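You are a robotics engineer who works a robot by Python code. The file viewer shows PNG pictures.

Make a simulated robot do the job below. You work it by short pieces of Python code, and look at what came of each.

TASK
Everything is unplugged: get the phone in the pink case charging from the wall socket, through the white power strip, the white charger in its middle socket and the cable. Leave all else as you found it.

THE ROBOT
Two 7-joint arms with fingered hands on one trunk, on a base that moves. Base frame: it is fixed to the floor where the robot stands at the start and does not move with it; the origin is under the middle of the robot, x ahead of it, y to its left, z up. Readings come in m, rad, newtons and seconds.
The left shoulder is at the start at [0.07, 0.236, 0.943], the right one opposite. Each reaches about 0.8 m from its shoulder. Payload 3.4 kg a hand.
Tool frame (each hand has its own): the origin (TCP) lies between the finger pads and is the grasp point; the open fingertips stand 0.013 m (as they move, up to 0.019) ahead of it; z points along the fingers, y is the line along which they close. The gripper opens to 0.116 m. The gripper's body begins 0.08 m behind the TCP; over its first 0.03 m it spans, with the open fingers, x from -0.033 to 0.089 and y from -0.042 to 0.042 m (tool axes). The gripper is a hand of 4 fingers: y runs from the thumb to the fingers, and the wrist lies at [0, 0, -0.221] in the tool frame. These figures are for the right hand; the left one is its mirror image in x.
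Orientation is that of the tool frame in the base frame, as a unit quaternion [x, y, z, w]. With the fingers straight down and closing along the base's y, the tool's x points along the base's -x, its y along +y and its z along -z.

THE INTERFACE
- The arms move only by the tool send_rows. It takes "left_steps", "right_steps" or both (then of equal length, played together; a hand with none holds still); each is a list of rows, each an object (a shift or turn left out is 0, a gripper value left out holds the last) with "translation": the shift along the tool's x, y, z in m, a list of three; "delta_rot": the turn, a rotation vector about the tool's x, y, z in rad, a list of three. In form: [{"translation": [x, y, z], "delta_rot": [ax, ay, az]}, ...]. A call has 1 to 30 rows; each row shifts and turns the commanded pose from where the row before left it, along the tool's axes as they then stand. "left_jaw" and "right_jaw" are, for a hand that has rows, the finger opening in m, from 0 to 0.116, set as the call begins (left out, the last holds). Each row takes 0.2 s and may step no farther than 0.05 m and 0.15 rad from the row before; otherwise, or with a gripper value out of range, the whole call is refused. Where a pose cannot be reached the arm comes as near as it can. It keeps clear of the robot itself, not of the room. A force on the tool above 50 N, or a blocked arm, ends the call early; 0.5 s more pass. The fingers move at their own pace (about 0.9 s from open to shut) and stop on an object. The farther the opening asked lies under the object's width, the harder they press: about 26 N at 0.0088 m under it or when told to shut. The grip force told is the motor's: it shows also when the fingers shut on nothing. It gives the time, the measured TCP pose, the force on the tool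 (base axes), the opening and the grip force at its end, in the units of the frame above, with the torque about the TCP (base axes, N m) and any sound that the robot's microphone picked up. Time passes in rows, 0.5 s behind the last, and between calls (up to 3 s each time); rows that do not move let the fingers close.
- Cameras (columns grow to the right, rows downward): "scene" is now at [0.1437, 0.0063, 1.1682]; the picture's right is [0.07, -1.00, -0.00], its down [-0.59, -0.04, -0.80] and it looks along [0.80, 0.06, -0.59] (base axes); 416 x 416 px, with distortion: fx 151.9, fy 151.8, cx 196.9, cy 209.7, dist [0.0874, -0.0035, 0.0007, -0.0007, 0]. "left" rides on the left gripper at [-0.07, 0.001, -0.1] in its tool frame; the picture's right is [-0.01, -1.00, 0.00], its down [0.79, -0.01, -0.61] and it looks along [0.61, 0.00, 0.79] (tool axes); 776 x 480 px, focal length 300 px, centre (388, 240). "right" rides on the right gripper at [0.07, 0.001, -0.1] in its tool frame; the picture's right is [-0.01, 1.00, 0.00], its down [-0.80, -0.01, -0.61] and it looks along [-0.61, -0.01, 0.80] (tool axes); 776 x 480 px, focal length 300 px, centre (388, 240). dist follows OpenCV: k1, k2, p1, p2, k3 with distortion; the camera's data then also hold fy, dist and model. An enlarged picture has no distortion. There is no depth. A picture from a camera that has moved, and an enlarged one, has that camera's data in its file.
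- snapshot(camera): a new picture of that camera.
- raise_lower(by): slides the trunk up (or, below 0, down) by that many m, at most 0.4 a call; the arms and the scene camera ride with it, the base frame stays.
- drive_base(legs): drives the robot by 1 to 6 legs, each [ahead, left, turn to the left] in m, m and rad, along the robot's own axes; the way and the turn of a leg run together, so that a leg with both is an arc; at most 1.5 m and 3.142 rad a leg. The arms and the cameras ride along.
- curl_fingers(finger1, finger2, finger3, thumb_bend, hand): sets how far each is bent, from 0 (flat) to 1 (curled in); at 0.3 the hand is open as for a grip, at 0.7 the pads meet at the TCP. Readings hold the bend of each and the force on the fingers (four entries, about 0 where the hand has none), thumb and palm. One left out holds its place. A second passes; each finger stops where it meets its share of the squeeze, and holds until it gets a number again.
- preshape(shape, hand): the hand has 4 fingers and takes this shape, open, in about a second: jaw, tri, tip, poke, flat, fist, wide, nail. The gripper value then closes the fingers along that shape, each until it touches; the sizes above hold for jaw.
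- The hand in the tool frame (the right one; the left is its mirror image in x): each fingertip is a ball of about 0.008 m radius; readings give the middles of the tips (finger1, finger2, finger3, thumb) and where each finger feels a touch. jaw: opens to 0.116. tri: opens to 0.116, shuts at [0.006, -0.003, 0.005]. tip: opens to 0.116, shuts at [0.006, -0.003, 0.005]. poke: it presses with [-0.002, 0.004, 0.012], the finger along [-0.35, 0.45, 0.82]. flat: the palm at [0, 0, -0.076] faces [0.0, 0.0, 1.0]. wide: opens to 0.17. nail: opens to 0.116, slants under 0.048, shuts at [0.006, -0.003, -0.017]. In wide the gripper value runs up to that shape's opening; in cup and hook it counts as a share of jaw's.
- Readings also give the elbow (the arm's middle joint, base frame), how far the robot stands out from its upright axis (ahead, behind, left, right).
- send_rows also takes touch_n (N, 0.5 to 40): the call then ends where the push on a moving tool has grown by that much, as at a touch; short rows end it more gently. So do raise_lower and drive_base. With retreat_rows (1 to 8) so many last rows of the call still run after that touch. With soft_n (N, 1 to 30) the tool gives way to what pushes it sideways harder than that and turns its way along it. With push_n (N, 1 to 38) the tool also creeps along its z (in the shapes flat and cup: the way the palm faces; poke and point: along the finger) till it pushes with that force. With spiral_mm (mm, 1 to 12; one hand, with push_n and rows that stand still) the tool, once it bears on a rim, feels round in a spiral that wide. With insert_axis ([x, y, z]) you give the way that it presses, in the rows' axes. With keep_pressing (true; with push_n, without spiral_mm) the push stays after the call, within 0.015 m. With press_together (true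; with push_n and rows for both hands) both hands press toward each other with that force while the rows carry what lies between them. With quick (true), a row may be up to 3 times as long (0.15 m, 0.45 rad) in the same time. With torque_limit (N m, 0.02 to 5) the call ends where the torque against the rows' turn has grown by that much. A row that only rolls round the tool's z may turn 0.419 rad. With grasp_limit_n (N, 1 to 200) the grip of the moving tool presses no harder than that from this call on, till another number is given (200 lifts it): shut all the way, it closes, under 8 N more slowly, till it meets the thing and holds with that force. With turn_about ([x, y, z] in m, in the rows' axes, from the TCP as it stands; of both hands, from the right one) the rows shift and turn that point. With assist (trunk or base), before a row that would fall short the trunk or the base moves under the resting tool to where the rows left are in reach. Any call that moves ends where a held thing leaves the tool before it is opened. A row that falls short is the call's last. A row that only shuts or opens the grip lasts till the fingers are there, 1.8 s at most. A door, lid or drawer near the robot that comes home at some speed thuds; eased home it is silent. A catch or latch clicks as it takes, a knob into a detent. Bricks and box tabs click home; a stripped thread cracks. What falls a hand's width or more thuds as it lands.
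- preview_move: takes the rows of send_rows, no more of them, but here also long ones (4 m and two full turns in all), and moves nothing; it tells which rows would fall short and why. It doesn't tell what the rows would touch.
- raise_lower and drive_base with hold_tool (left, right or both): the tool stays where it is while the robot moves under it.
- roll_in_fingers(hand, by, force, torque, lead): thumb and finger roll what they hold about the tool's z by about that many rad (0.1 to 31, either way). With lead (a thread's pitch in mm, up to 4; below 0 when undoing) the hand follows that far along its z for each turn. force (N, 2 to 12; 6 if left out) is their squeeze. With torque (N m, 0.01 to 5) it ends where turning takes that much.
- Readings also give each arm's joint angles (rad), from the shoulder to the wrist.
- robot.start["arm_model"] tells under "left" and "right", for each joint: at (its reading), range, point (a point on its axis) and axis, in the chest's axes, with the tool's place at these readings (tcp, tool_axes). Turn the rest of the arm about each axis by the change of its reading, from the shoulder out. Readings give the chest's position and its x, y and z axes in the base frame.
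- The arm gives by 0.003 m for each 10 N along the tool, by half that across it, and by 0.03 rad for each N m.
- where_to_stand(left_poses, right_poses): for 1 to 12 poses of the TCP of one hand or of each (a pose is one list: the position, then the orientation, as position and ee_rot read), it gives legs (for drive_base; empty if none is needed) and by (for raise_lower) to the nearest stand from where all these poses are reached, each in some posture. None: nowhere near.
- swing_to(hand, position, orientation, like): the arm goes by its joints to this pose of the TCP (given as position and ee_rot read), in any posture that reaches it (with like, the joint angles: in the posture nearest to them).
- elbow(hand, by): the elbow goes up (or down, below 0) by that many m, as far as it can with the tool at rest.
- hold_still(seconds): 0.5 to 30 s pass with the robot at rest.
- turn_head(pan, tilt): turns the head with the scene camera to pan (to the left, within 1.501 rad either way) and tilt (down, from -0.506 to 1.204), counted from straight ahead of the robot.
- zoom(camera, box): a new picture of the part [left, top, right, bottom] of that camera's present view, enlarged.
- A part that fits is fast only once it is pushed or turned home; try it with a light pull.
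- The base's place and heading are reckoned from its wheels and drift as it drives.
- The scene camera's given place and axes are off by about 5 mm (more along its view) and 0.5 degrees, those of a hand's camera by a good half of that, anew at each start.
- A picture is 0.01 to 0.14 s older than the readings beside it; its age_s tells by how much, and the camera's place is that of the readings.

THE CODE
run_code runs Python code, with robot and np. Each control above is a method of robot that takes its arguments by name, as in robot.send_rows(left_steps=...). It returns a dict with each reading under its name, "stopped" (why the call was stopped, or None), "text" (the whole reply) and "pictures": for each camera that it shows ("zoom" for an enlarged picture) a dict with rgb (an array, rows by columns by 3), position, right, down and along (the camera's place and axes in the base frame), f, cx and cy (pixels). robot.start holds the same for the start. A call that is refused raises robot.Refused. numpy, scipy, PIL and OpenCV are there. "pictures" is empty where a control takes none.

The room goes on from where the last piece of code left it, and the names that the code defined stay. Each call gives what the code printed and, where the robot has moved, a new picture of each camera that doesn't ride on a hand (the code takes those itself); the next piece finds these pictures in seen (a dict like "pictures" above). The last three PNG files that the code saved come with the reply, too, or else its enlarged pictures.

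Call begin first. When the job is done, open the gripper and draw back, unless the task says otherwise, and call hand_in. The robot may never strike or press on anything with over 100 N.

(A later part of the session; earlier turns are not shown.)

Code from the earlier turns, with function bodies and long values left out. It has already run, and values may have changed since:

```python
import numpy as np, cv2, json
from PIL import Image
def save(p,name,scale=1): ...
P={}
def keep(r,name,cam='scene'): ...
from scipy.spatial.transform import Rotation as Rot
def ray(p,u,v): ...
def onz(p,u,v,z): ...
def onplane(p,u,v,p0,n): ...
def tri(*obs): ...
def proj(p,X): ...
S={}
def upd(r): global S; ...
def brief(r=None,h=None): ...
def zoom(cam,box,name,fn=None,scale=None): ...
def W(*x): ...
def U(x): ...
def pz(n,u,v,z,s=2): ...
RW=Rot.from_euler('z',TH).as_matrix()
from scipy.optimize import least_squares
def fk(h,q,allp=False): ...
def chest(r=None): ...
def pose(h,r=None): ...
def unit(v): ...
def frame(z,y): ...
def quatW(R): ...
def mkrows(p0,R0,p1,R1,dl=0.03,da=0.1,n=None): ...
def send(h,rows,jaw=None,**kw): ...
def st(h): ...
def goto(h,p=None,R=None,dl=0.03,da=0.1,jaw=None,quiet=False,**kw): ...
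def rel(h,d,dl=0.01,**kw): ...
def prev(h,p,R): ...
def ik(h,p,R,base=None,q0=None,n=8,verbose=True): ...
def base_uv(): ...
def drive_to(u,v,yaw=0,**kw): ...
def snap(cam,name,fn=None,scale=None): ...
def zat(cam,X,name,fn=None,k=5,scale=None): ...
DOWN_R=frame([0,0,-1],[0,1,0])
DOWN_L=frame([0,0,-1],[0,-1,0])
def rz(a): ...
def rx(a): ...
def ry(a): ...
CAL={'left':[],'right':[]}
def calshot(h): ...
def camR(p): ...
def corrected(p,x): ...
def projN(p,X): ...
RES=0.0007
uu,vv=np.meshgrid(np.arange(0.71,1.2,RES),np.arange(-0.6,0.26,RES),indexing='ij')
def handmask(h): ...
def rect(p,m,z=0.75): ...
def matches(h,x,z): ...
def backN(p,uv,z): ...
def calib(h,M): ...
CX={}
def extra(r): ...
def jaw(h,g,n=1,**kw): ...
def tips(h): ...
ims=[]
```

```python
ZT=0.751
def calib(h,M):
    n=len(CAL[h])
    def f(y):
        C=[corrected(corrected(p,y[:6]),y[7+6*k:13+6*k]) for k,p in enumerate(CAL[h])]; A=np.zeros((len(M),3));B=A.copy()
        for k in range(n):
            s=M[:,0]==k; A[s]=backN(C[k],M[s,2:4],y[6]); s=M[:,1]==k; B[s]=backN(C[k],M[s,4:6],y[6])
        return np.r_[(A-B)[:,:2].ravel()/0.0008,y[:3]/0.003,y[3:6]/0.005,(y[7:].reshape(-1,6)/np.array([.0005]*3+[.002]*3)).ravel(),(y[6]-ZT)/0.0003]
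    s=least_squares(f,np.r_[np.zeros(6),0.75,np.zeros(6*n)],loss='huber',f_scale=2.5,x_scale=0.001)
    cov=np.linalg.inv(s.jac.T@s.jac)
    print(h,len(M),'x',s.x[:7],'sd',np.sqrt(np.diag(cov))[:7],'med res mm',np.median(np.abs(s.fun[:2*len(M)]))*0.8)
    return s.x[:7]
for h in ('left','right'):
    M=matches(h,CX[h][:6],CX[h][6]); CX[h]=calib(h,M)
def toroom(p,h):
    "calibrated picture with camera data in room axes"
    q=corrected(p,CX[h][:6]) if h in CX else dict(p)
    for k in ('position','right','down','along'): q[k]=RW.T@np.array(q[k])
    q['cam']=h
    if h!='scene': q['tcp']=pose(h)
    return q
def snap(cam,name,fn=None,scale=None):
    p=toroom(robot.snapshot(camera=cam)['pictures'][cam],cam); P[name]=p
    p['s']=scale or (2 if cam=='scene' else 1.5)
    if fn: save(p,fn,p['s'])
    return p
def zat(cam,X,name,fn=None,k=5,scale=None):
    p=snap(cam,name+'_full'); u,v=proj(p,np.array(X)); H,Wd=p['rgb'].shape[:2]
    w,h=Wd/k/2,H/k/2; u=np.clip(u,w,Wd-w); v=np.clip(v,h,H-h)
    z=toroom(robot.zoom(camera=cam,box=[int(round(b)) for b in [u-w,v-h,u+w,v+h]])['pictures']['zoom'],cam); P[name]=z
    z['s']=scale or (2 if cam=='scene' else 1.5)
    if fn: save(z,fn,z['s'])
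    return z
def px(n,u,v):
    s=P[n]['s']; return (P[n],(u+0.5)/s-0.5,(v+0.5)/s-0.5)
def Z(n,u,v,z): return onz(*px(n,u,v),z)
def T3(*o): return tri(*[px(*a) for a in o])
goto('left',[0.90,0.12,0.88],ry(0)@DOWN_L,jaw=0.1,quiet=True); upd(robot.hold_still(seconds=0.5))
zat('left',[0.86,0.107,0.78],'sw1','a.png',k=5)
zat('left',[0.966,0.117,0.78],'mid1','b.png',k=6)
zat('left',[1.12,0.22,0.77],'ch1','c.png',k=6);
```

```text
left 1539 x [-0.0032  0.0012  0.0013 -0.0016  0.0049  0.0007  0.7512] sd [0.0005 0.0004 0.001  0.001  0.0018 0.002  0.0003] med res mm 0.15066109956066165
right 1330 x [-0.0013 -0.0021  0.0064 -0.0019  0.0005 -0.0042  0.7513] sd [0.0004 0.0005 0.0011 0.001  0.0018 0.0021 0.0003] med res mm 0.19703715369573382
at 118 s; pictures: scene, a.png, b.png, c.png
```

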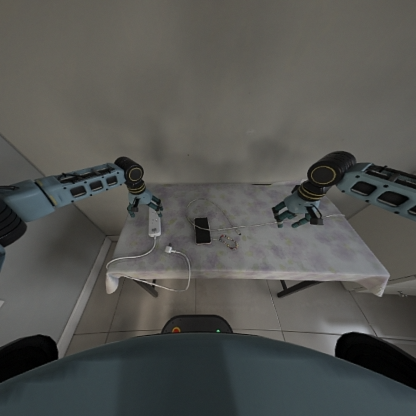

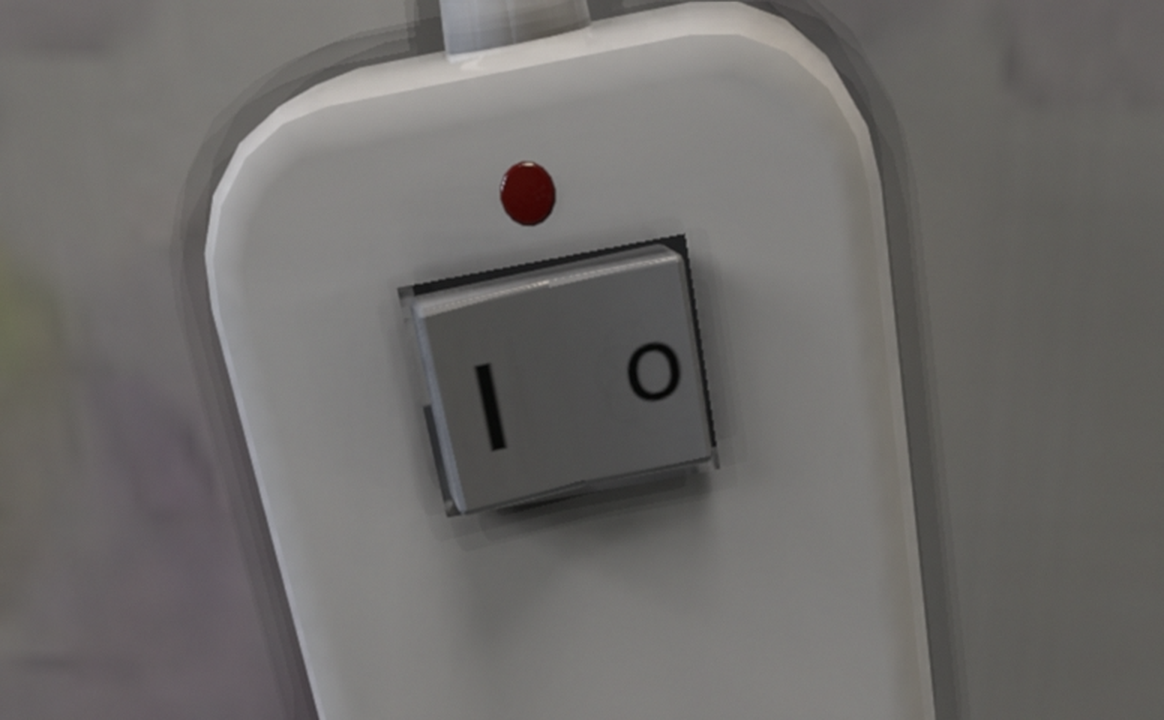

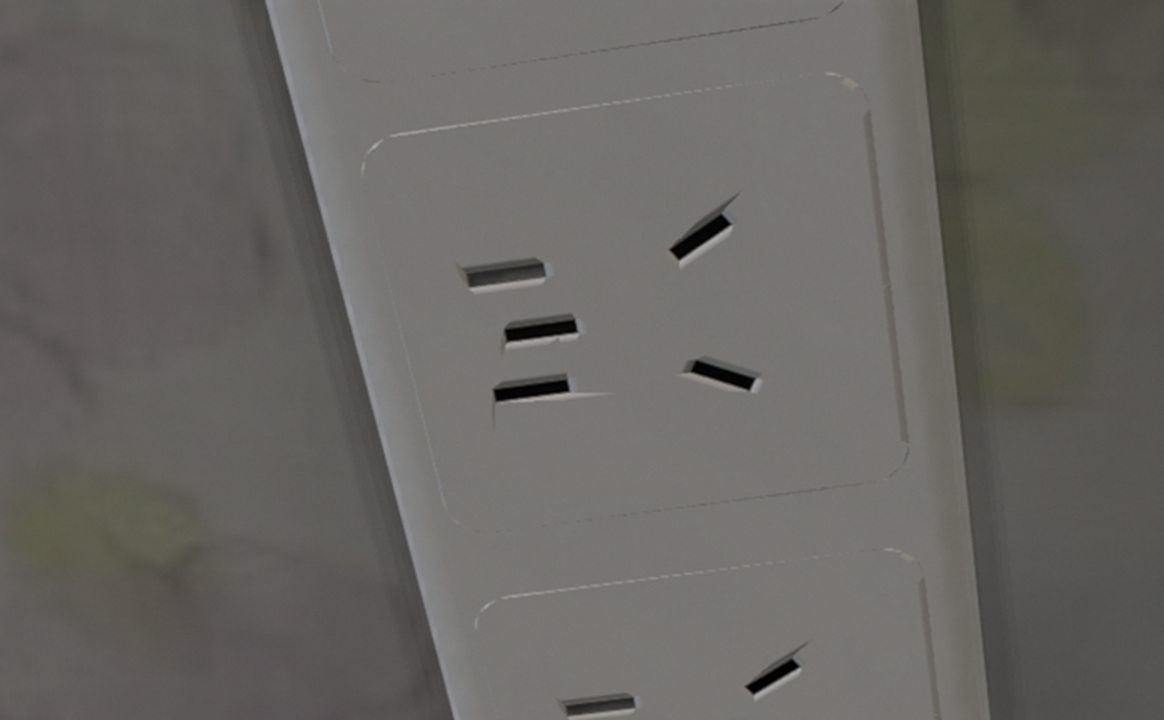

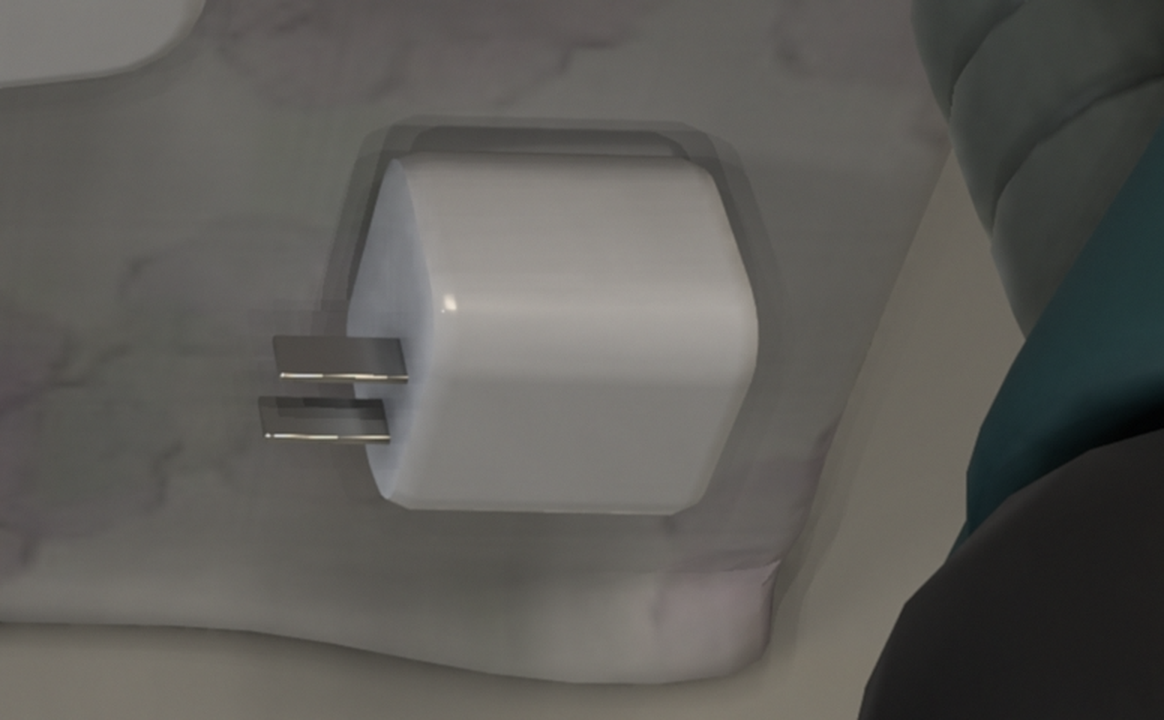

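```python
goto('left',[0.78,0.0,0.86],ry(15)@DOWN_L,quiet=True); upd(robot.hold_still(seconds=0.5))
zat('left',[0.755,-0.01,0.765],'pl1','a.png',k=2.2)
goto('left',[0.77,0.0,0.86],rz(-90)@ry(-10)@DOWN_L,quiet=True); upd(robot.hold_still(seconds=0.5))
zat('left',[0.755,-0.01,0.765],'pl2','b.png',k=2.2)
goto('left',[0.76,0.0,0.86],rz(70)@ry(-10)@DOWN_L,quiet=True); upd(robot.hold_still(seconds=0.5))
zat('left',[0.755,-0.01,0.765],'pl3','c.png',k=2.2);
```

```text
at 132 s; pictures: scene, a.png, b.png, c.png
```

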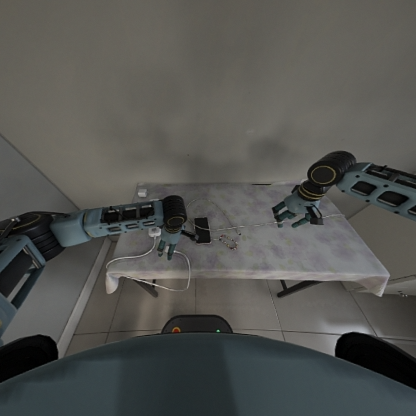

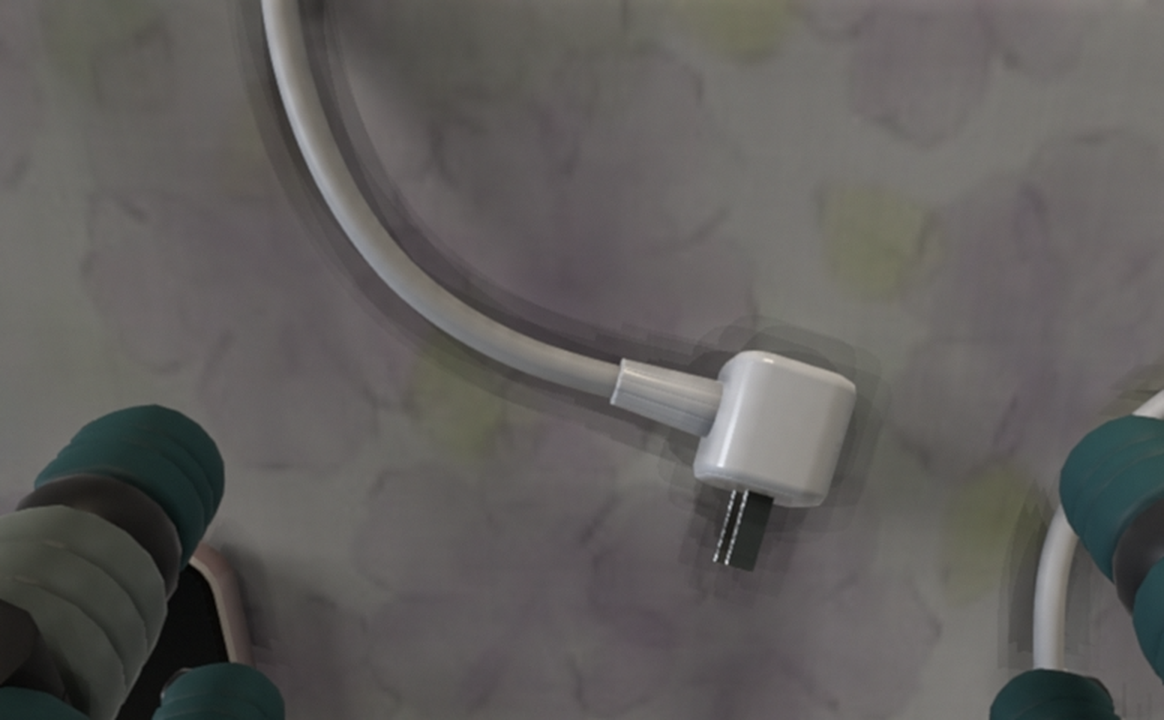

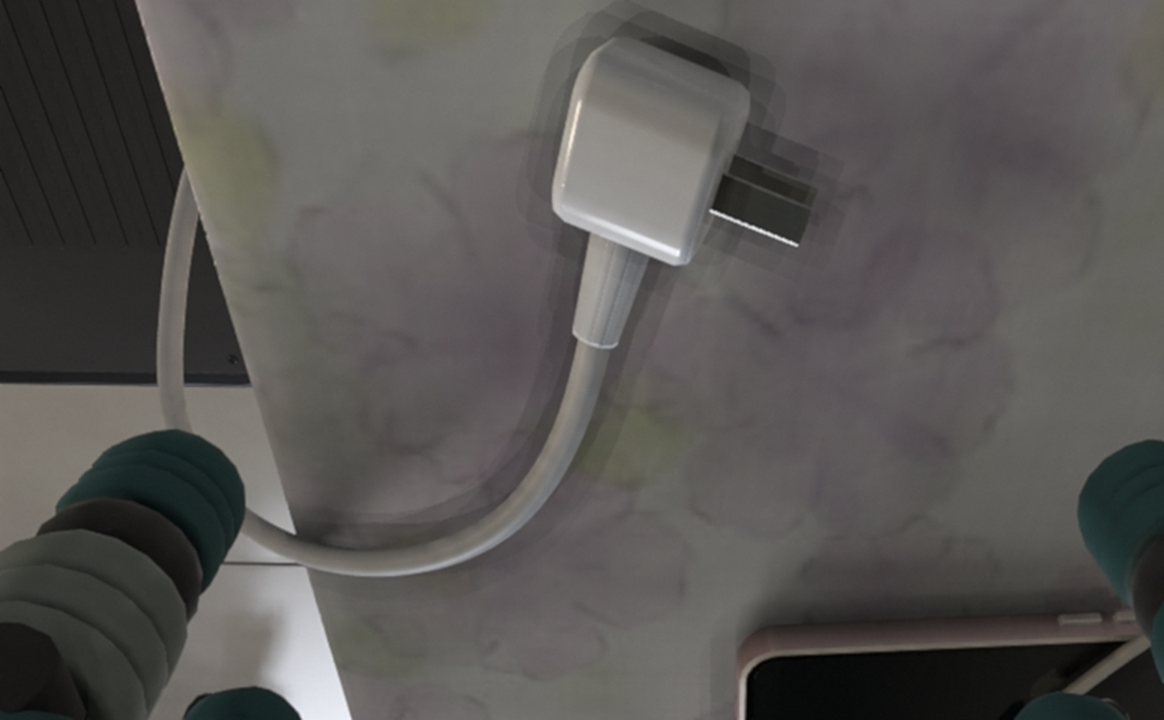

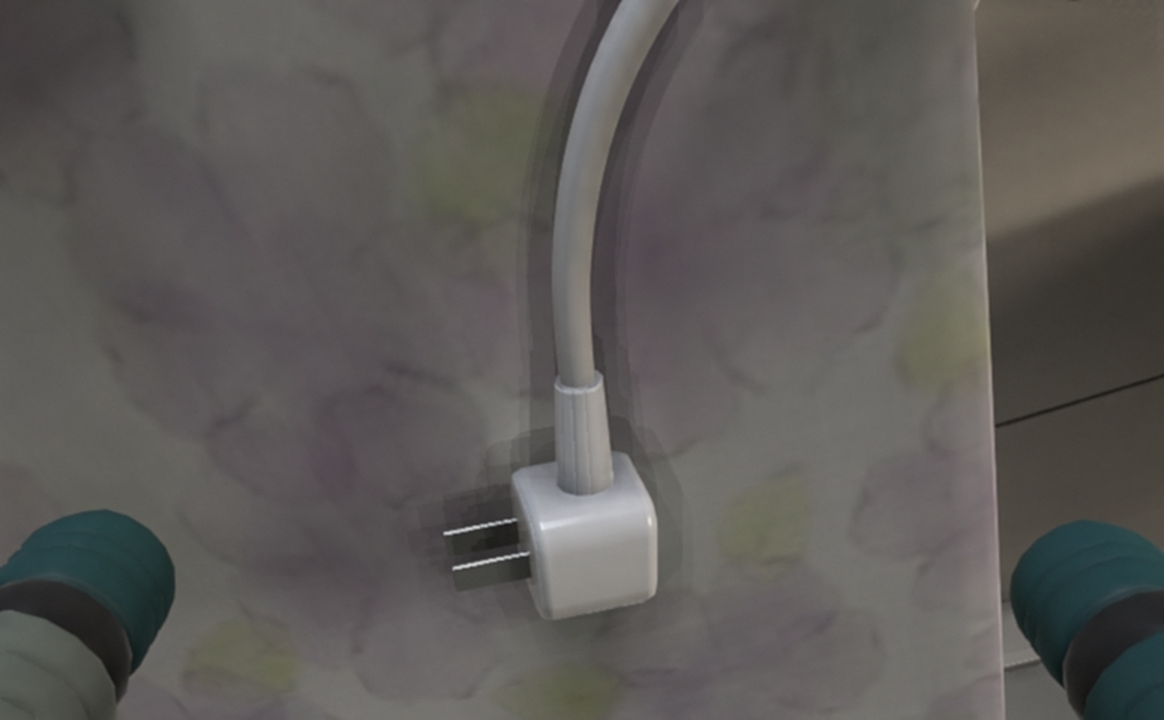

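```python
a=T3(('pl1',727,564),('pl2',797,245),('pl3',453,569)); b=T3(('pl1',745,491),('pl2',710,210),('pl3',529,553)); c=T3(('pl1',714,561),('pl3',444,534)); d=T3(('pl1',617,382),('pl2',596,341),('pl3',579,381))
print(a,b,c,d,sep='\n')
pdir=unit((a[0]-b[0])*[1,1,0]); cdir=np.cross(pdir,[0,0,1]); print(pdir,cdir)
from PIL import ImageDraw
def overlay(n,segs,fn,pts=(),crop=None):
    p=P[n]; s=p['s']; im=Image.fromarray(p['rgb']); im=im.resize((int(im.width*s),int(im.height*s)),Image.LANCZOS); D=ImageDraw.Draw(im)
    f=lambda X: tuple((proj(p,np.array(X))+0.5)*s-0.5)
    for sg in segs: D.line([f(sg[0]),f(sg[1])],fill=sg[2] if len(sg)>2 else (255,0,0),width=1)
    for X in pts:
        u,v=f(X[:3]); r=3 if len(X)==3 else X[3]*p['f']*s/((np.array(X[:3])-p['position'])@p['along']); D.ellipse([u-r,v-r,u+r,v+r],outline=(0,255,0))
    if crop: im=im.crop(crop)
    if fn: im.save(fn)
    return im
def boxsegs(o,R,lo,hi,col=(255,0,0)):
    import itertools
    out=[]
    for k in range(3):
        for s in itertools.product([0,1],repeat=2):
            A=np.zeros(3);B=np.zeros(3); A[k]=lo[k];B[k]=hi[k]
            for j,t in zip([j for j in range(3) if j!=k],s): A[j]=B[j]=hi[j] if t else lo[j]
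            out.append((o+R@A,o+R@B,col))
    return out
# plug frame: x=w(up), y=cord, z=pins ; origin on the pin face between the blades
def plugsegs(o,R):
    return boxsegs(o,R,[-.015,-.012,-.026],[.015,.012,0])+boxsegs(o,R,[.0056,-.0032,0],[.0071,.0032,.016],(0,255,255))+boxsegs(o,R,[-.0071,-.0032,0],[-.0056,.0032,.016],(0,255,255))+[(o+R@[0,.012,-.015],o+R@[0,.034,-.015],(255,255,0))]
Rp=frame(pdir,cdir); op=b[0]-cdir*0.0032; op[2]=0.766
print(op,Rp)
for n,fn in (('pl1','a.png'),('pl2','b.png'),('pl3','c.png')): overlay(n,plugsegs(op,Rp),fn)
for z in (0.758,0.766):
    print([Z('pl1',u,v,z).round(3)[:2].tolist() for u,v in [(560,366),(480,333),(400,275),(340,195),(298,100),(280,10)]])
    print([Z('pl2',u,v,z).round(3)[:2].tolist() for u,v in [(580,400),(550,470),(500,530),(440,557),(380,563),(300,550)]])
    print([Z('pl3',u,v,z).round(3)[:2].tolist() for u,v in [(572,300),(575,200),(600,100),(645,10)]])
```

```text
(array([0.7922, 0.0195, 0.7819]), [0.0005, 0.0006, 0.0002])
(array([0.7779, 0.0232, 0.7782]), [0.0008, 0.0006, 0.0002])
(array([0.7951, 0.0183, 0.7697]), [0.0003, 0.0003])
(array([ 0.7583, -0.0029,  0.7709]), [0.0005, 0.0002, 0.0003])
[ 0.9686 -0.2486  0.    ] [-0.2486 -0.9686  0.    ]
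[0.7787 0.0263 0.766 ] [[ 0.     -0.2486  0.9686]
 [ 0.     -0.9686 -0.2486]
 [ 1.      0.      0.    ]]
[[0.757, -0.015], [0.75, -0.031], [0.74, -0.047], [0.725, -0.057], [0.709, -0.064], [0.694, -0.066]]
[[0.754, -0.023], [0.747, -0.04], [0.734, -0.057], [0.719, -0.065], [0.704, -0.067], [0.686, -0.063]]
[[0.756, -0.012], [0.75, -0.027], [0.742, -0.039], [0.732, -0.048]]
[[0.756, -0.014], [0.75, -0.03], [0.74, -0.045], [0.726, -0.055], [0.71, -0.062], [0.696, -0.063]]
[[0.754, -0.018], [0.748, -0.035], [0.735, -0.05], [0.721, -0.058], [0.707, -0.06], [0.689, -0.057]]
[[0.755, -0.015], [0.749, -0.029], [0.741, -0.041], [0.732, -0.049]]
at 132 s; pictures: a.png, b.png, c.png
```

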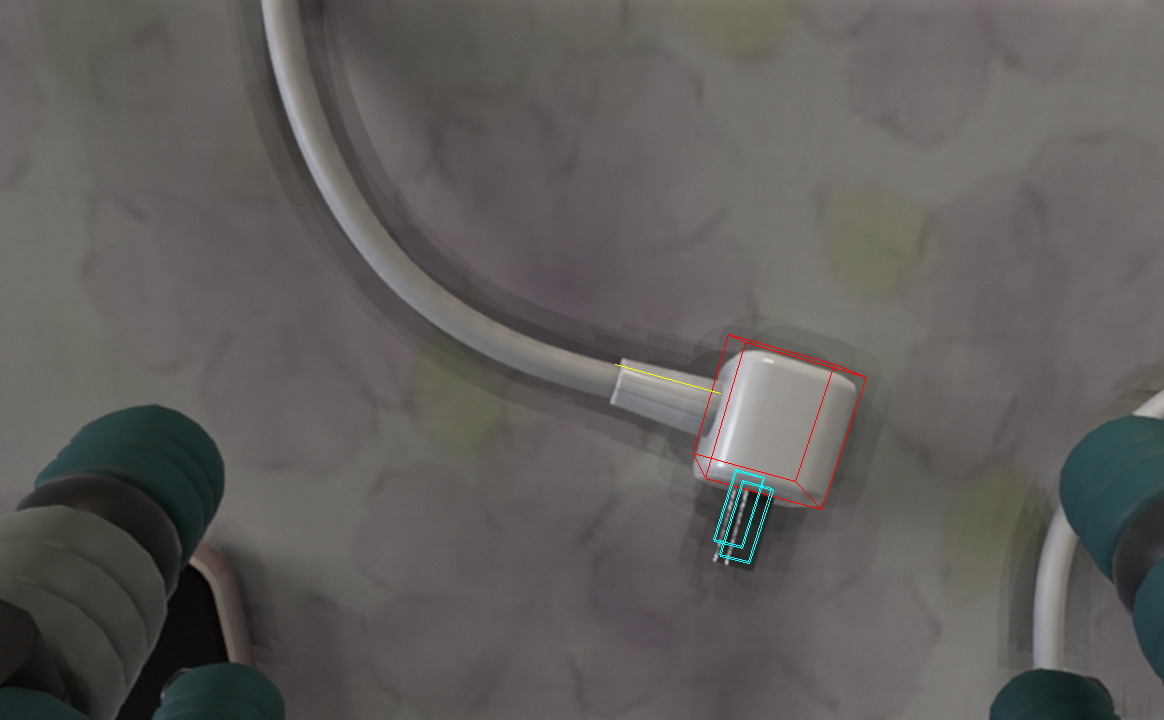

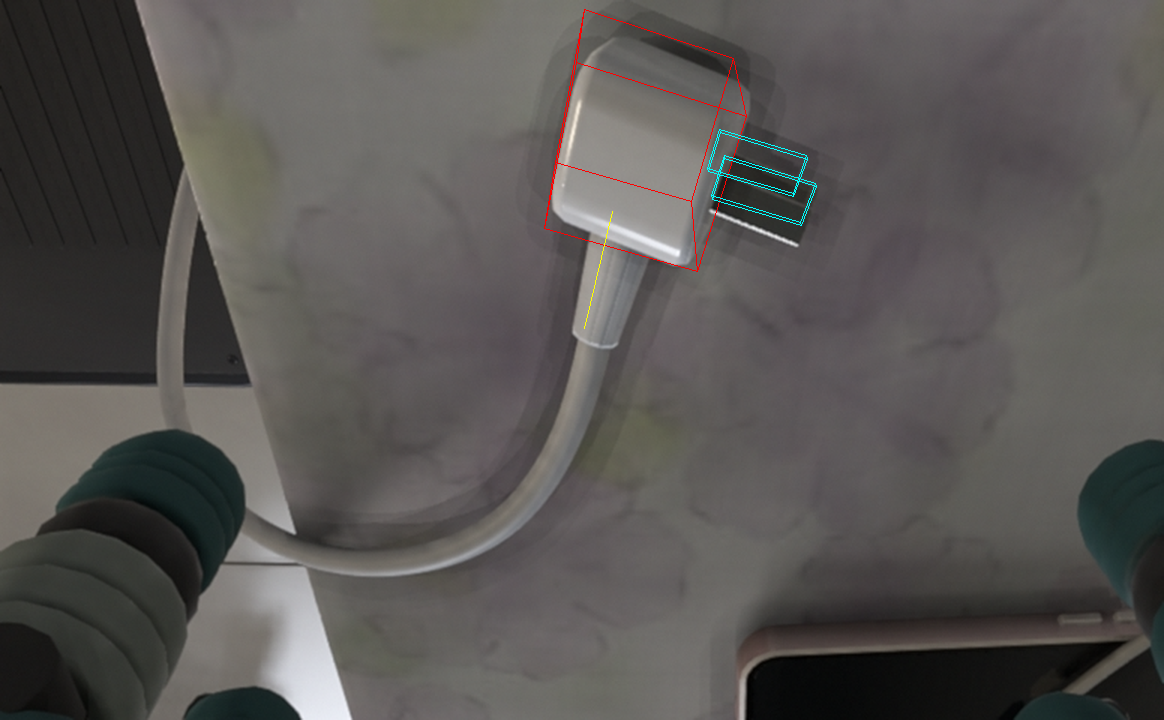

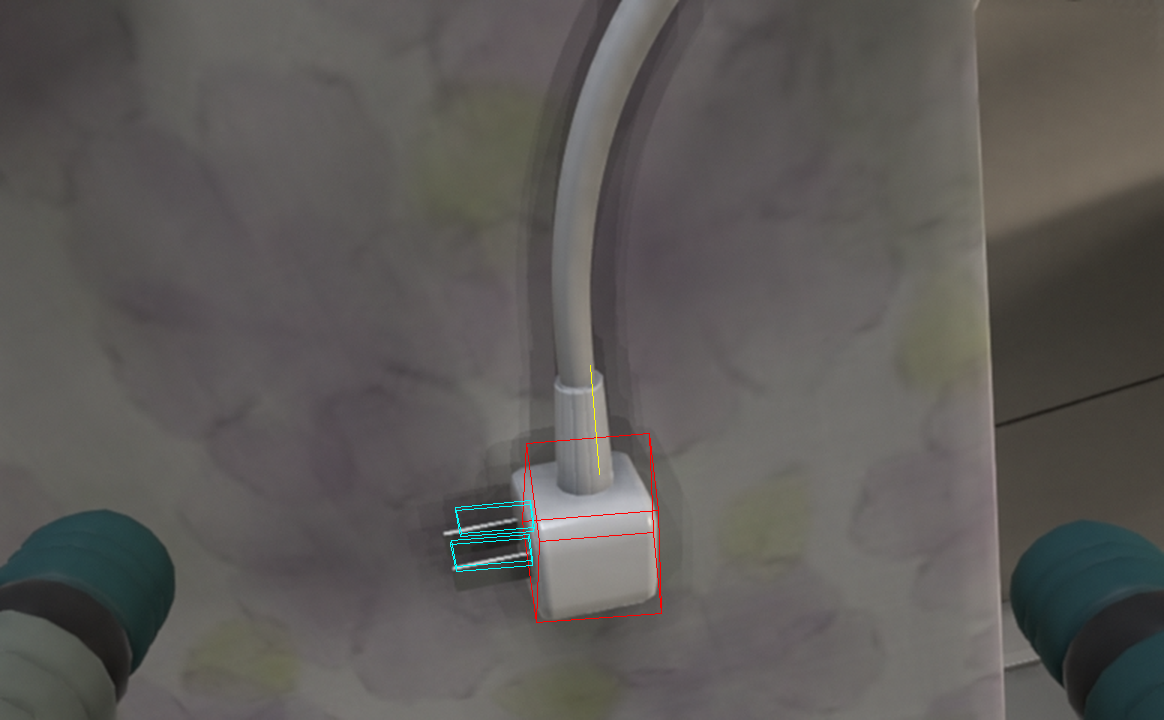

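```python
def fitpose(obs,o,R,wp=1e-3,wr=1e-3):
    "obs: (pic,u,v,modelpoint)"
    def f(x):
        R2=R@Rot.from_rotvec(x[3:]).as_matrix(); out=[]
        for n,u,v,m in obs:
            p,a,b=px(n,u,v); out+=list((proj(p,o+x[:3]+R2@np.array(m))-[a,b])*p['s'])
        return np.r_[out,x[:3]*1000*wp,x[3:]*57*wr]
    s=least_squares(f,np.zeros(6),x_scale=[.001]*3+[.02]*3)
    print('res px',s.fun[:-6].round(1))
    return o+s.x[:3],R@Rot.from_rotvec(s.x[3:]).as_matrix()
A=[.0068,.0032,.016];B=[.0068,.0032,0];C=[-.0058,.0032,.016];D_=[-.0058,.0032,0];E=[0,.034,-.013];F=[.0068,-.0032,.016]
op,Rp=fitpose([('pl1',727,564,A),('pl2',797,245,A),('pl3',453,569,A),('pl1',745,491,B),('pl2',710,210,B),('pl3',529,553,B),('pl1',714,561,C),('pl3',444,534,C),('pl1',617,382,E),('pl2',596,341,E),('pl3',579,381,E),('pl1',753,571,F),('pl2',810,208,F),('pl3',457,591,F)],op,Rp)
print(op,Rp)
def plugsegs(o,R,W_=.016,C_=.012,L=.026):
    return boxsegs(o,R,[-W_,-C_,-L],[W_,C_,0])+boxsegs(o,R,[.0056,-.0032,0],[.0071,.0032,.016],(0,255,255))+boxsegs(o,R,[-.0071,-.0032,0],[-.0056,.0032,.016],(0,255,255))+[(o+R@[0,.012,-.013],o+R@[0,.034,-.013],(255,255,0))]
ims=[overlay(n,plugsegs(op,Rp),None,crop=c) for n,c in (('pl1',(580,300,900,620)),('pl2',(520,0,840,320)),('pl3',(400,340,720,660)))]
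Image.fromarray(np.hstack([np.array(i) for i in ims])).resize((1440,480),Image.LANCZOS).save('a.png')
```

```text
res px [-1.8 -1.6  4.6  2.  -0.8 -0.2  3.2 -6.7  0.3 -0.2  2.5  0.7 -0.8 -1.9
 -1.1 -0.8 -3.  -4.4 -0.3 -0.9 -0.6 -4.1  2.  -0.1  7.8 -0.9  0.   4. ]
[0.7796 0.0259 0.7716] [[-0.207  -0.277   0.9383]
 [ 0.0925 -0.9603 -0.2631]
 [ 0.974   0.0323  0.2244]]
at 132 s; pictures: a.png
```

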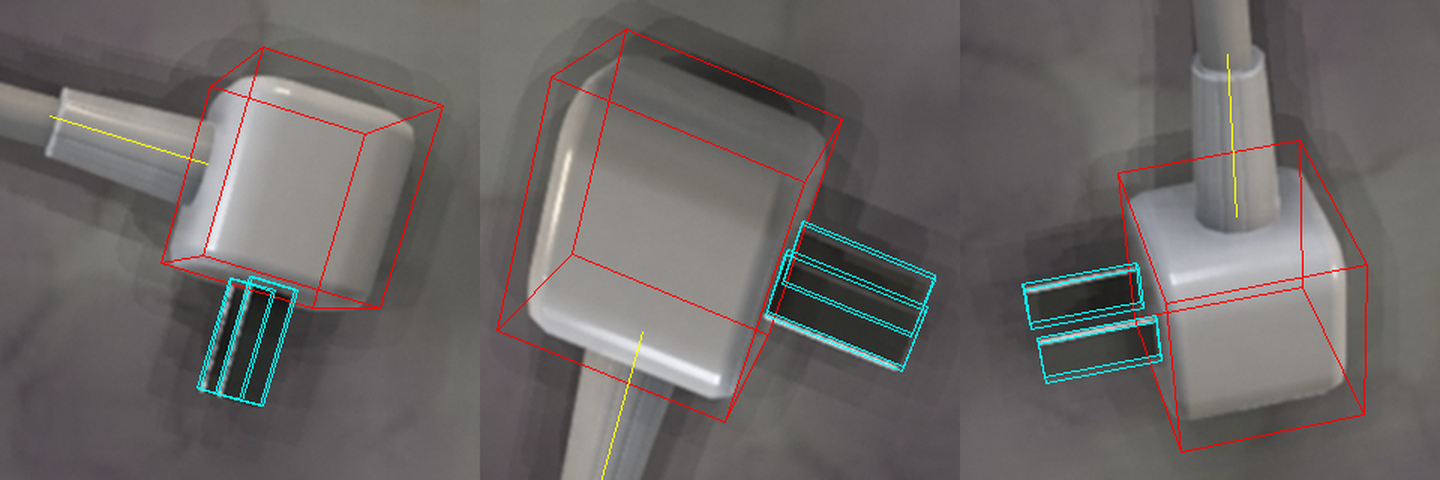

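```python
for nm,R in (('cam -u',frame([0,1,0],[0,0,-1])),('cam +u',frame([0,1,0],[0,0,1]))):
  for base in ((0.30,0.0,0,0.95),(0.36,-0.02,0,0.9),(0.30,0.0,0.5,0.9)):
    print(nm,base); ik('left',[0.6,0.725,0.62],R,base,n=6)
print('handover')
for nm,R in (('cam top',frame([1,-.3,0],[0,1,0])),('cam below',frame([1,-.3,0],[0,-1,0]))):
  for base in ((0.25,-0.02,0,1.1),):
    print(nm,base); ik('left',[0.77,0.03,0.88],R,base,n=6)
print('right'); 
for y in ([-.5,.86,0],[.5,-.86,0]): ik('right',[0.72,-0.055,0.768],frame([0,0,-1],y),(0.25,-0.02,0,1.1),n=4)
```

```text
cam -u (0.3, 0.0, 0, 0.95)
  margin 0.45 [-0.21  1.1  -0.4   1.36 -0.43 -1.56 -0.92] elbow [0.37 0.47 0.81]
  margin 0.59 [-0.05  0.19  0.68  1.36  1.65  0.87  1.73] elbow [0.38 0.31 0.68]
  margin 0.01 [ 1.08  0.01  2.18  1.36 -1.31  0.63 -2.99] elbow [0.6  0.26 0.81]
  margin 0.64 [-0.08  0.24  0.63  1.36 -1.43 -0.92 -1.41] elbow [0.37 0.32 0.69]
cam -u (0.36, -0.02, 0, 0.9)
  margin 0.39 [ 0.07  1.59 -1.1   1.63  0.01 -1.62 -0.55] elbow [0.44 0.49 0.88]
  margin 0.54 [-0.18  0.14  0.85  1.63  1.84  0.74  1.5 ] elbow [0.4  0.27 0.63]
  margin 0.31 [ 0.9  -0.09  1.92  1.63 -1.49  0.35 -2.53] elbow [0.64 0.22 0.72]
  margin 0.00 [-1.09  1.85 -0.18  1.64 -2.86  1.58  2.84] elbow [0.5  0.48 0.91]
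  margin 0.67 [-0.31  0.27  0.72  1.63 -1.17 -0.9  -1.57] elbow [0.37 0.31 0.65]
cam -u (0.3, 0.0, 0.5, 0.9)
  margin 0.60 [ 0.64  0.59 -0.87  1.09 -0.74 -1.4  -1.29] elbow [0.32 0.43 0.72]
  margin 0.57 [ 0.42  0.17 -0.04  1.09  1.71  1.03  1.64] elbow [0.34 0.34 0.67]
  margin 0.74 [ 0.45  0.34 -0.32  1.09 -1.18 -1.18 -1.46] elbow [0.33 0.38 0.68]
cam +u (0.3, 0.0, 0, 0.95)
  margin 0.71 [-0.28  0.64  0.19  1.36 -0.95 -1.29  1.9 ] elbow [0.34 0.4  0.74]
  margin 0.60 [-0.06  0.2   0.67  1.36  1.66  0.88 -1.41] elbow [0.38 0.31 0.68]
  margin 0.72 [-0.14  0.32  0.53  1.36 -1.32 -1.01  1.76] elbow [0.36 0.34 0.69]
  margin 0.27 [ 0.7  -0.13  1.68  1.36 -0.31  0.36 -0.39] elbow [0.54 0.23 0.74]
cam +u (0.36, -0.02, 0, 0.9)
  margin 0.39 [ 0.11  1.59 -1.14  1.63  0.01 -1.62  2.59] elbow [0.44 0.49 0.88]
  margin 0.57 [-0.21  0.16  0.82  1.63  1.87  0.78 -1.63] elbow [0.39 0.28 0.64]
  margin 0.58 [-0.23  0.18  0.8   1.63 -1.25 -0.8   1.52] elbow [0.39 0.29 0.64]
  margin 0.26 [ 0.63 -0.15  1.65  1.63 -0.76  0.12  0.13] elbow [0.59 0.2  0.68]
cam +u (0.3, 0.0, 0.5, 0.9)
  margin 0.78 [ 0.47  0.39 -0.4   1.09 -1.1  -1.22  1.71] elbow [0.32 0.39 0.68]
  margin 0.58 [ 0.42  0.18 -0.06  1.09  1.72  1.04 -1.5 ] elbow [0.34 0.35 0.67]
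  margin 0.04 [ 1.32 -0.36  2.18  1.09 -1.23  0.78 -0.33] elbow [0.5  0.29 0.82]
handover
cam top (0.25, -0.02, 0, 1.1)
  margin 0.44 [-0.22  0.04 -0.43  2.05 -0.48 -0.29  1.97] elbow [0.28 0.21 0.83]
  margin 0.46 [ 0.19  0.55 -0.89  2.05  2.23  0.71 -0.21] elbow [0.38 0.34 0.86]
  margin 0.11 [-0.33 -0.27 -0.27  2.05 -2.75  0.27 -2.28] elbow [0.26 0.14 0.84]
cam below (0.25, -0.02, 0, 1.1)
  margin 0.46 [ 0.36  0.65 -1.08  2.05 -0.9  -0.84 -0.07] elbow [0.41 0.36 0.89]
  margin 0.18 [ 1.06  0.72 -1.82  2.05  2.39  1.21 -2.82] elbow [0.51 0.38 0.99]
  margin 0.46 [ 0.08  0.47 -0.78  2.05 -0.91 -0.63 -0.32] elbow [0.36 0.32 0.85]
  margin 0.09 [-0.34 -0.31 -0.25  2.05 -2.65  0.29  0.72] elbow [0.26 0.13 0.85]
right
  margin 0.61 [ 1.37  0.34 -1.67  1.49  1.4  -1.4  -0.92] elbow [ 0.58 -0.32  1.05]
  margin 0.66 [ 1.43  0.33 -1.74  1.49 -1.68  1.35  2.23] elbow [ 0.58 -0.32  1.06]
  margin 0.59 [ 1.35  0.34 -1.63  1.49  1.37 -1.42  2.22] elbow [ 0.58 -0.32  1.04]
at 132 s; pictures: none, as the robot has not moved
```

```python
goto('left',[0.78,0.16,1.05],DOWN_L,quiet=True)
goto('right',[0.78,-0.33,1.02],DOWN_R,quiet=True)
drive_to(0.25,-0.02)
r=upd(robot.raise_lower(by=-0.08)); extra(r)
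goto('left',[0.60,0.28,1.0],DOWN_L)
Rg=frame([0,0,-1],[-.45,.89,0])
goto('right',[0.72,-0.055,0.86],Rg,jaw=0.04); upd(robot.hold_still(seconds=0.5))
snap('right','c1','a.png'); zat('scene',[0.74,-0.02,0.77],'c1s','b.png',k=5)
print(base_uv())
```

```text
base [ 0.2508 -0.0249 -0.006   1.2084]
left p [0.5989 0.2807 0.9995] z [ 0.002  0.    -1.   ] y [ 0.002 -1.    -0.   ] F [-0.7  0.1 -0.6] T [-0.01  0.04  0.  ] gap 0.0999 gf 0.1 ff [0.0, 0.1, 0.1, 0.1, 0.0, 0.0] j [1.456, 1.442, -1.107, 2.276, 1.787, -1.843, -0.707]
   err [-0.0011  0.0007 -0.0005] [ 0.    -0.002  0.002]
right p [ 0.7197 -0.0548  0.8607] z [ 0.    -0.006 -1.   ] y [-0.452  0.892 -0.006] F [-1.1  0.2  0.5] T [ 0.01 -0.04 -0.01] gap 0.0396 gf 0.1 ff [0.0, 0.0, 0.0, 0.0, 0.0, 0.1] j [1.431, 0.368, -1.545, 1.588, 1.438, -1.553, -0.82]
   err [-0.0003  0.0002  0.0007] [-0.006 -0.     0.001]
[ 0.2507 -0.0248 -0.006   1.1281]
at 144 s; pictures: scene, a.png, b.png
```

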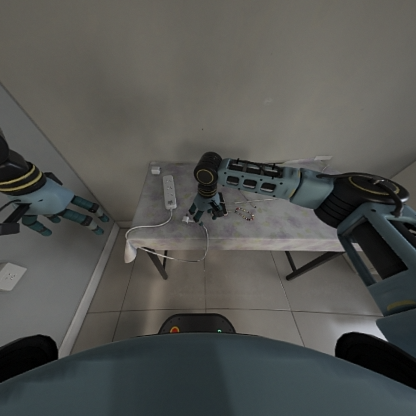

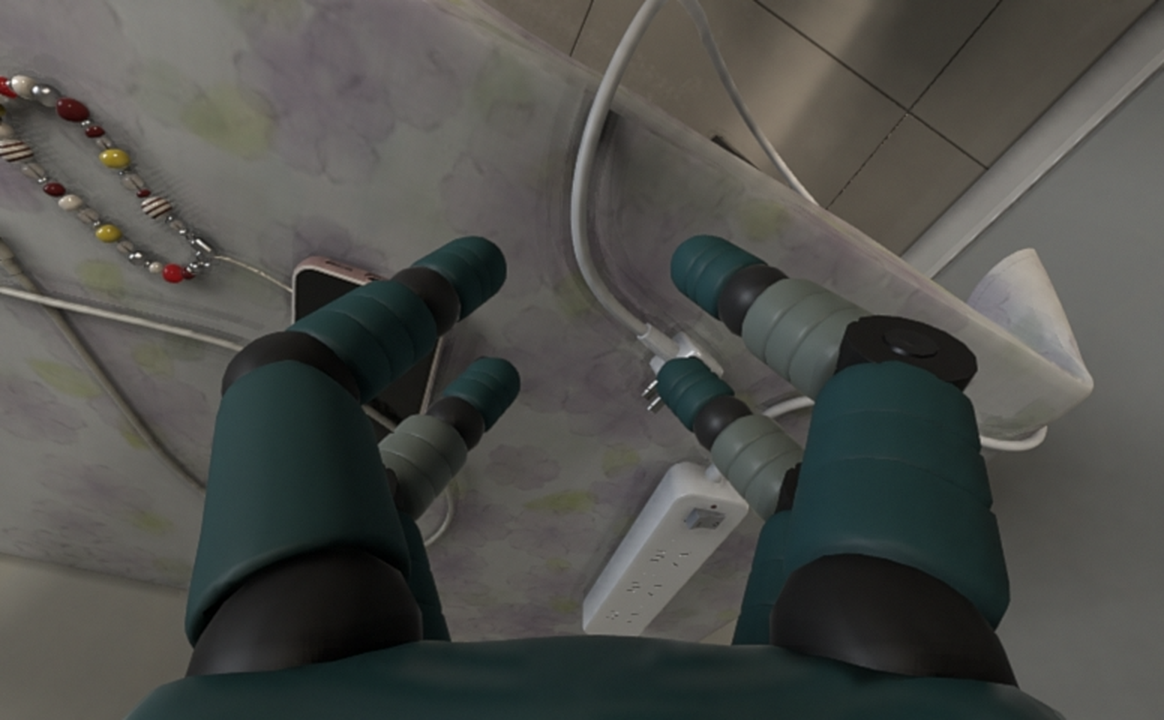

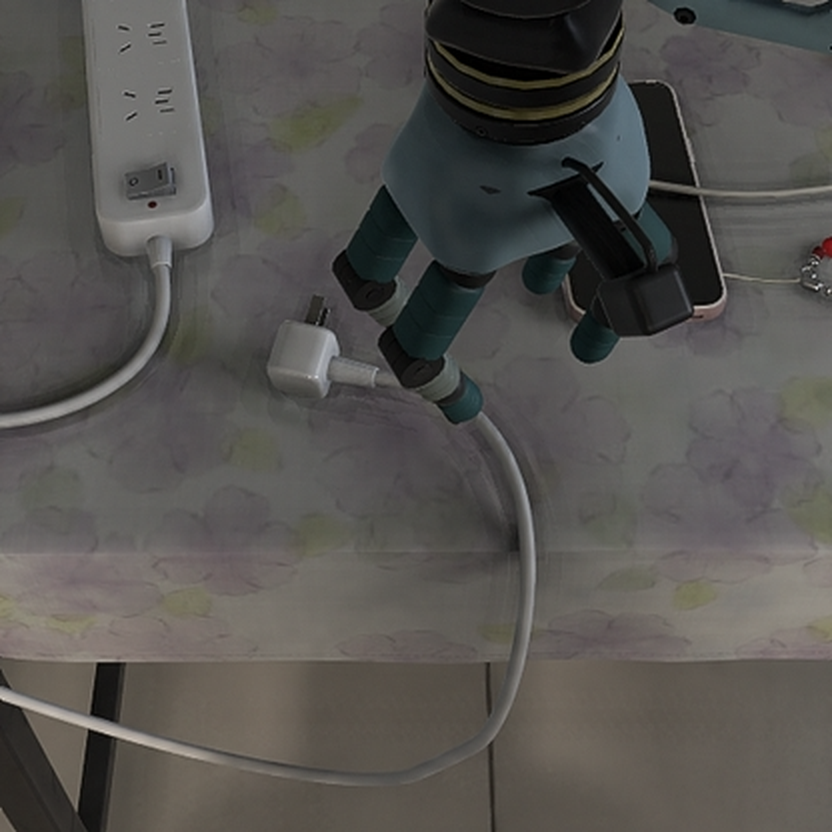

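```python
ctr=np.array([0.72,-0.055,0.765])
goto('right',ctr+[0,0,0.06]+0.045*Rg[:,1],Rg,jaw=0.1,quiet=True); upd(robot.hold_still(seconds=0.5)); zat('right',ctr,'c2','a.png',k=2.2)
goto('right',ctr+[0,0,0.06]-0.045*Rg[:,1],Rg,quiet=True); upd(robot.hold_still(seconds=0.5)); zat('right',ctr,'c3','b.png',k=2.2);
```

```text
at 148 s; pictures: scene, a.png, b.png
```

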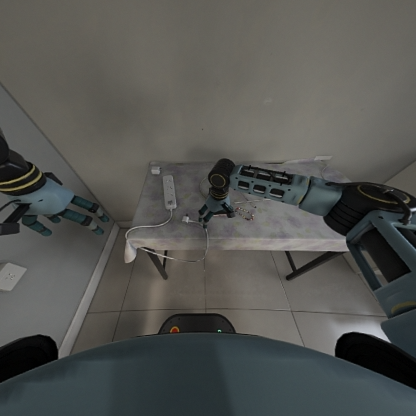

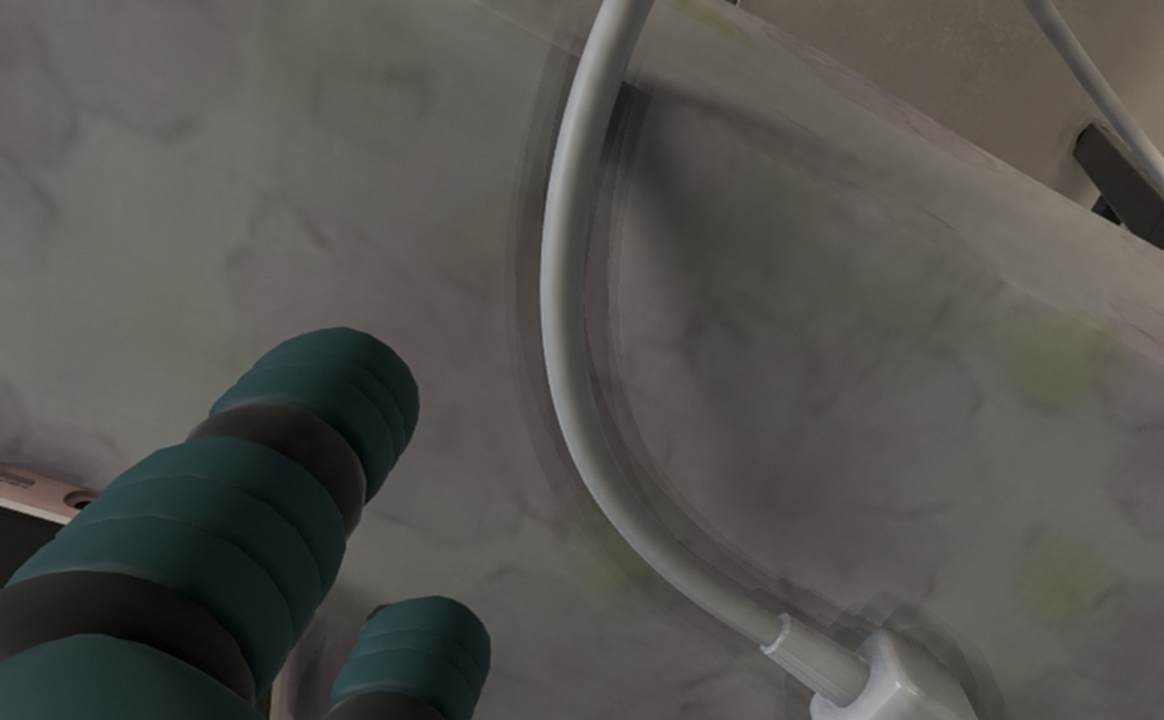

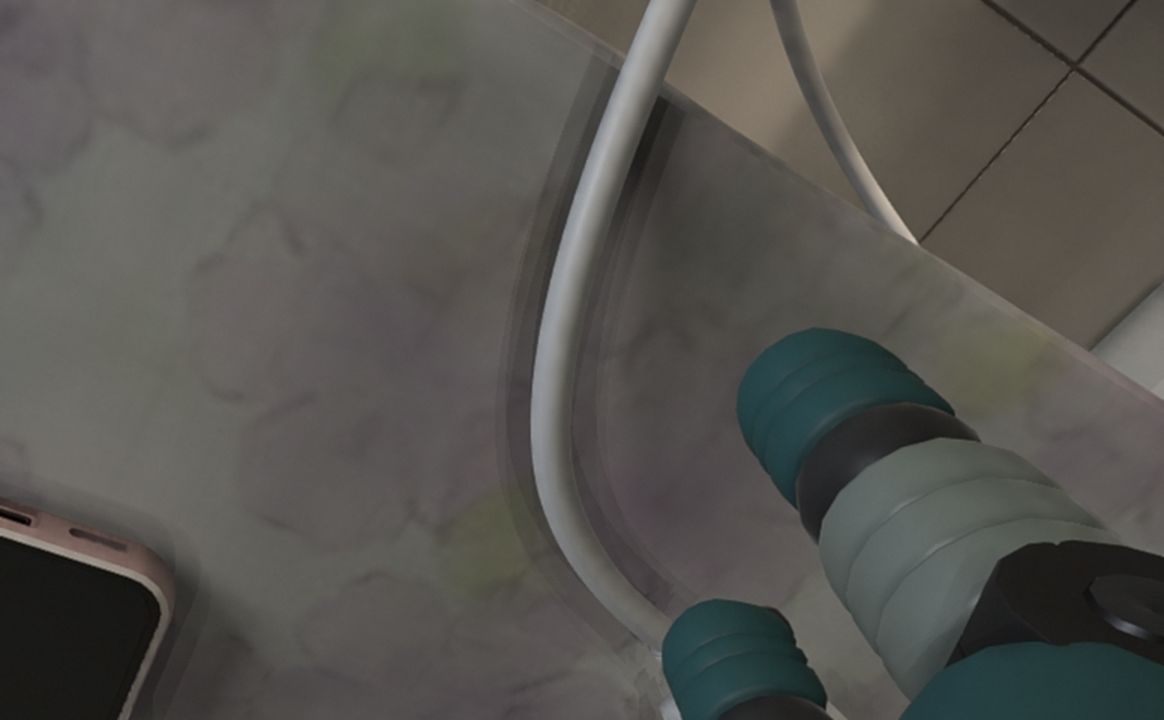

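```python
def curve3(n1,pts1,n2,pts2,zr=(0.73,0.80)):
    from scipy.interpolate import splprep,splev
    tck,_=splprep(np.array(pts2,float).T,s=len(pts2),k=min(3,len(pts2)-1)); C=np.array(splev(np.linspace(0,1,1500),tck)).T
    out=[]
    for u,v in pts1:
        best=None
        for z in np.arange(*zr,0.0002):
            X=Z(n1,u,v,z); q=(proj(P[n2],X)+.5)*P[n2]['s']-.5; d=np.linalg.norm(C-q,axis=1).min()
            if best is None or d<best[0]: best=(d,X)
        out.append(best[1]); print(best[1],round(best[0],1))
    return np.array(out)
cv=curve3('c2',[(612,45),(585,120),(568,210),(562,300),(572,390),(598,465),(640,528),(700,585),(770,632)],'c3',[(673,0),(640,80),(605,165),(573,260),(555,360),(551,440),(562,510),(595,575),(650,630)])
print(np.r_[0,np.cumsum(np.linalg.norm(np.diff(cv[::-1],axis=0),axis=1))]+0.033)
```

```text
[ 0.6776 -0.0678  0.7468] 0.0
[ 0.688  -0.0675  0.7526] 0.2
[ 0.7008 -0.0654  0.7564] 0.1
[ 0.7139 -0.0617  0.7598] 0.1
[ 0.7272 -0.0553  0.7624] 0.4
[ 0.7386 -0.0467  0.7636] 0.3
[ 0.7488 -0.0354  0.7624] 0.2
[ 0.7582 -0.02    0.7596] 0.2
[ 0.7642 -0.0021  0.758 ] 0.2
[0.033  0.0519 0.0703 0.0855 0.0998 0.1148 0.1288 0.1423 0.1542]
at 148 s; pictures: none, as the robot has not moved
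```

```python
A=np.array([0.7437,-0.041,0.7635]);B=np.array([0.7125,-0.062,0.7600])
xax=unit(B-A); zax=unit(np.array([0,0,-1.])-xax*(-xax[2])); Rg=np.column_stack([xax,np.cross(zax,xax),zax]); pg=(A+B)/2-0.005*zax
goto('right',pg+[0,0,0.04],Rg,jaw=0.03,quiet=True)
goto('right',pg,Rg,dl=0.005,touch_n=4)
upd(robot.hold_still(seconds=0.5))
def tipsW(h):
    p,R=pose(h); return [p+R@np.array(t) for t in S[h+'_fingertips']]
zat('right',pg,'g1',None,k=2); overlay('g1',[],'a.png',pts=[[*t,0.008] for t in tipsW('right')]); tips('right')
```

```text
right p [ 0.7276 -0.0515  0.7667] z [ 0.074  0.057 -0.996] y [-0.561  0.828  0.005] F [-0.4  0.  -0.5] T [-0.05 -0.03  0.01] gap 0.0294 gf 0.0 ff [0.1, 0.1, 0.0, 0.0, 0.0, 0.1] j [1.274, 0.377, -1.635, 1.545, 1.244, -1.312, -0.956]
   err [-0.0001  0.0003 -0.    ] [0.005 0.003 0.003]
right jaw gap 0.0295 bend [0.6, 0.6, 0.6, 0.6] [[0.019, 0.0231, 0.0038], [-0.0198, 0.023, 0.004], [-0.0188, -0.0238, 0.0054], [0.0187, -0.0224, 0.0057]]
at 152 s; pictures: scene, a.png
```

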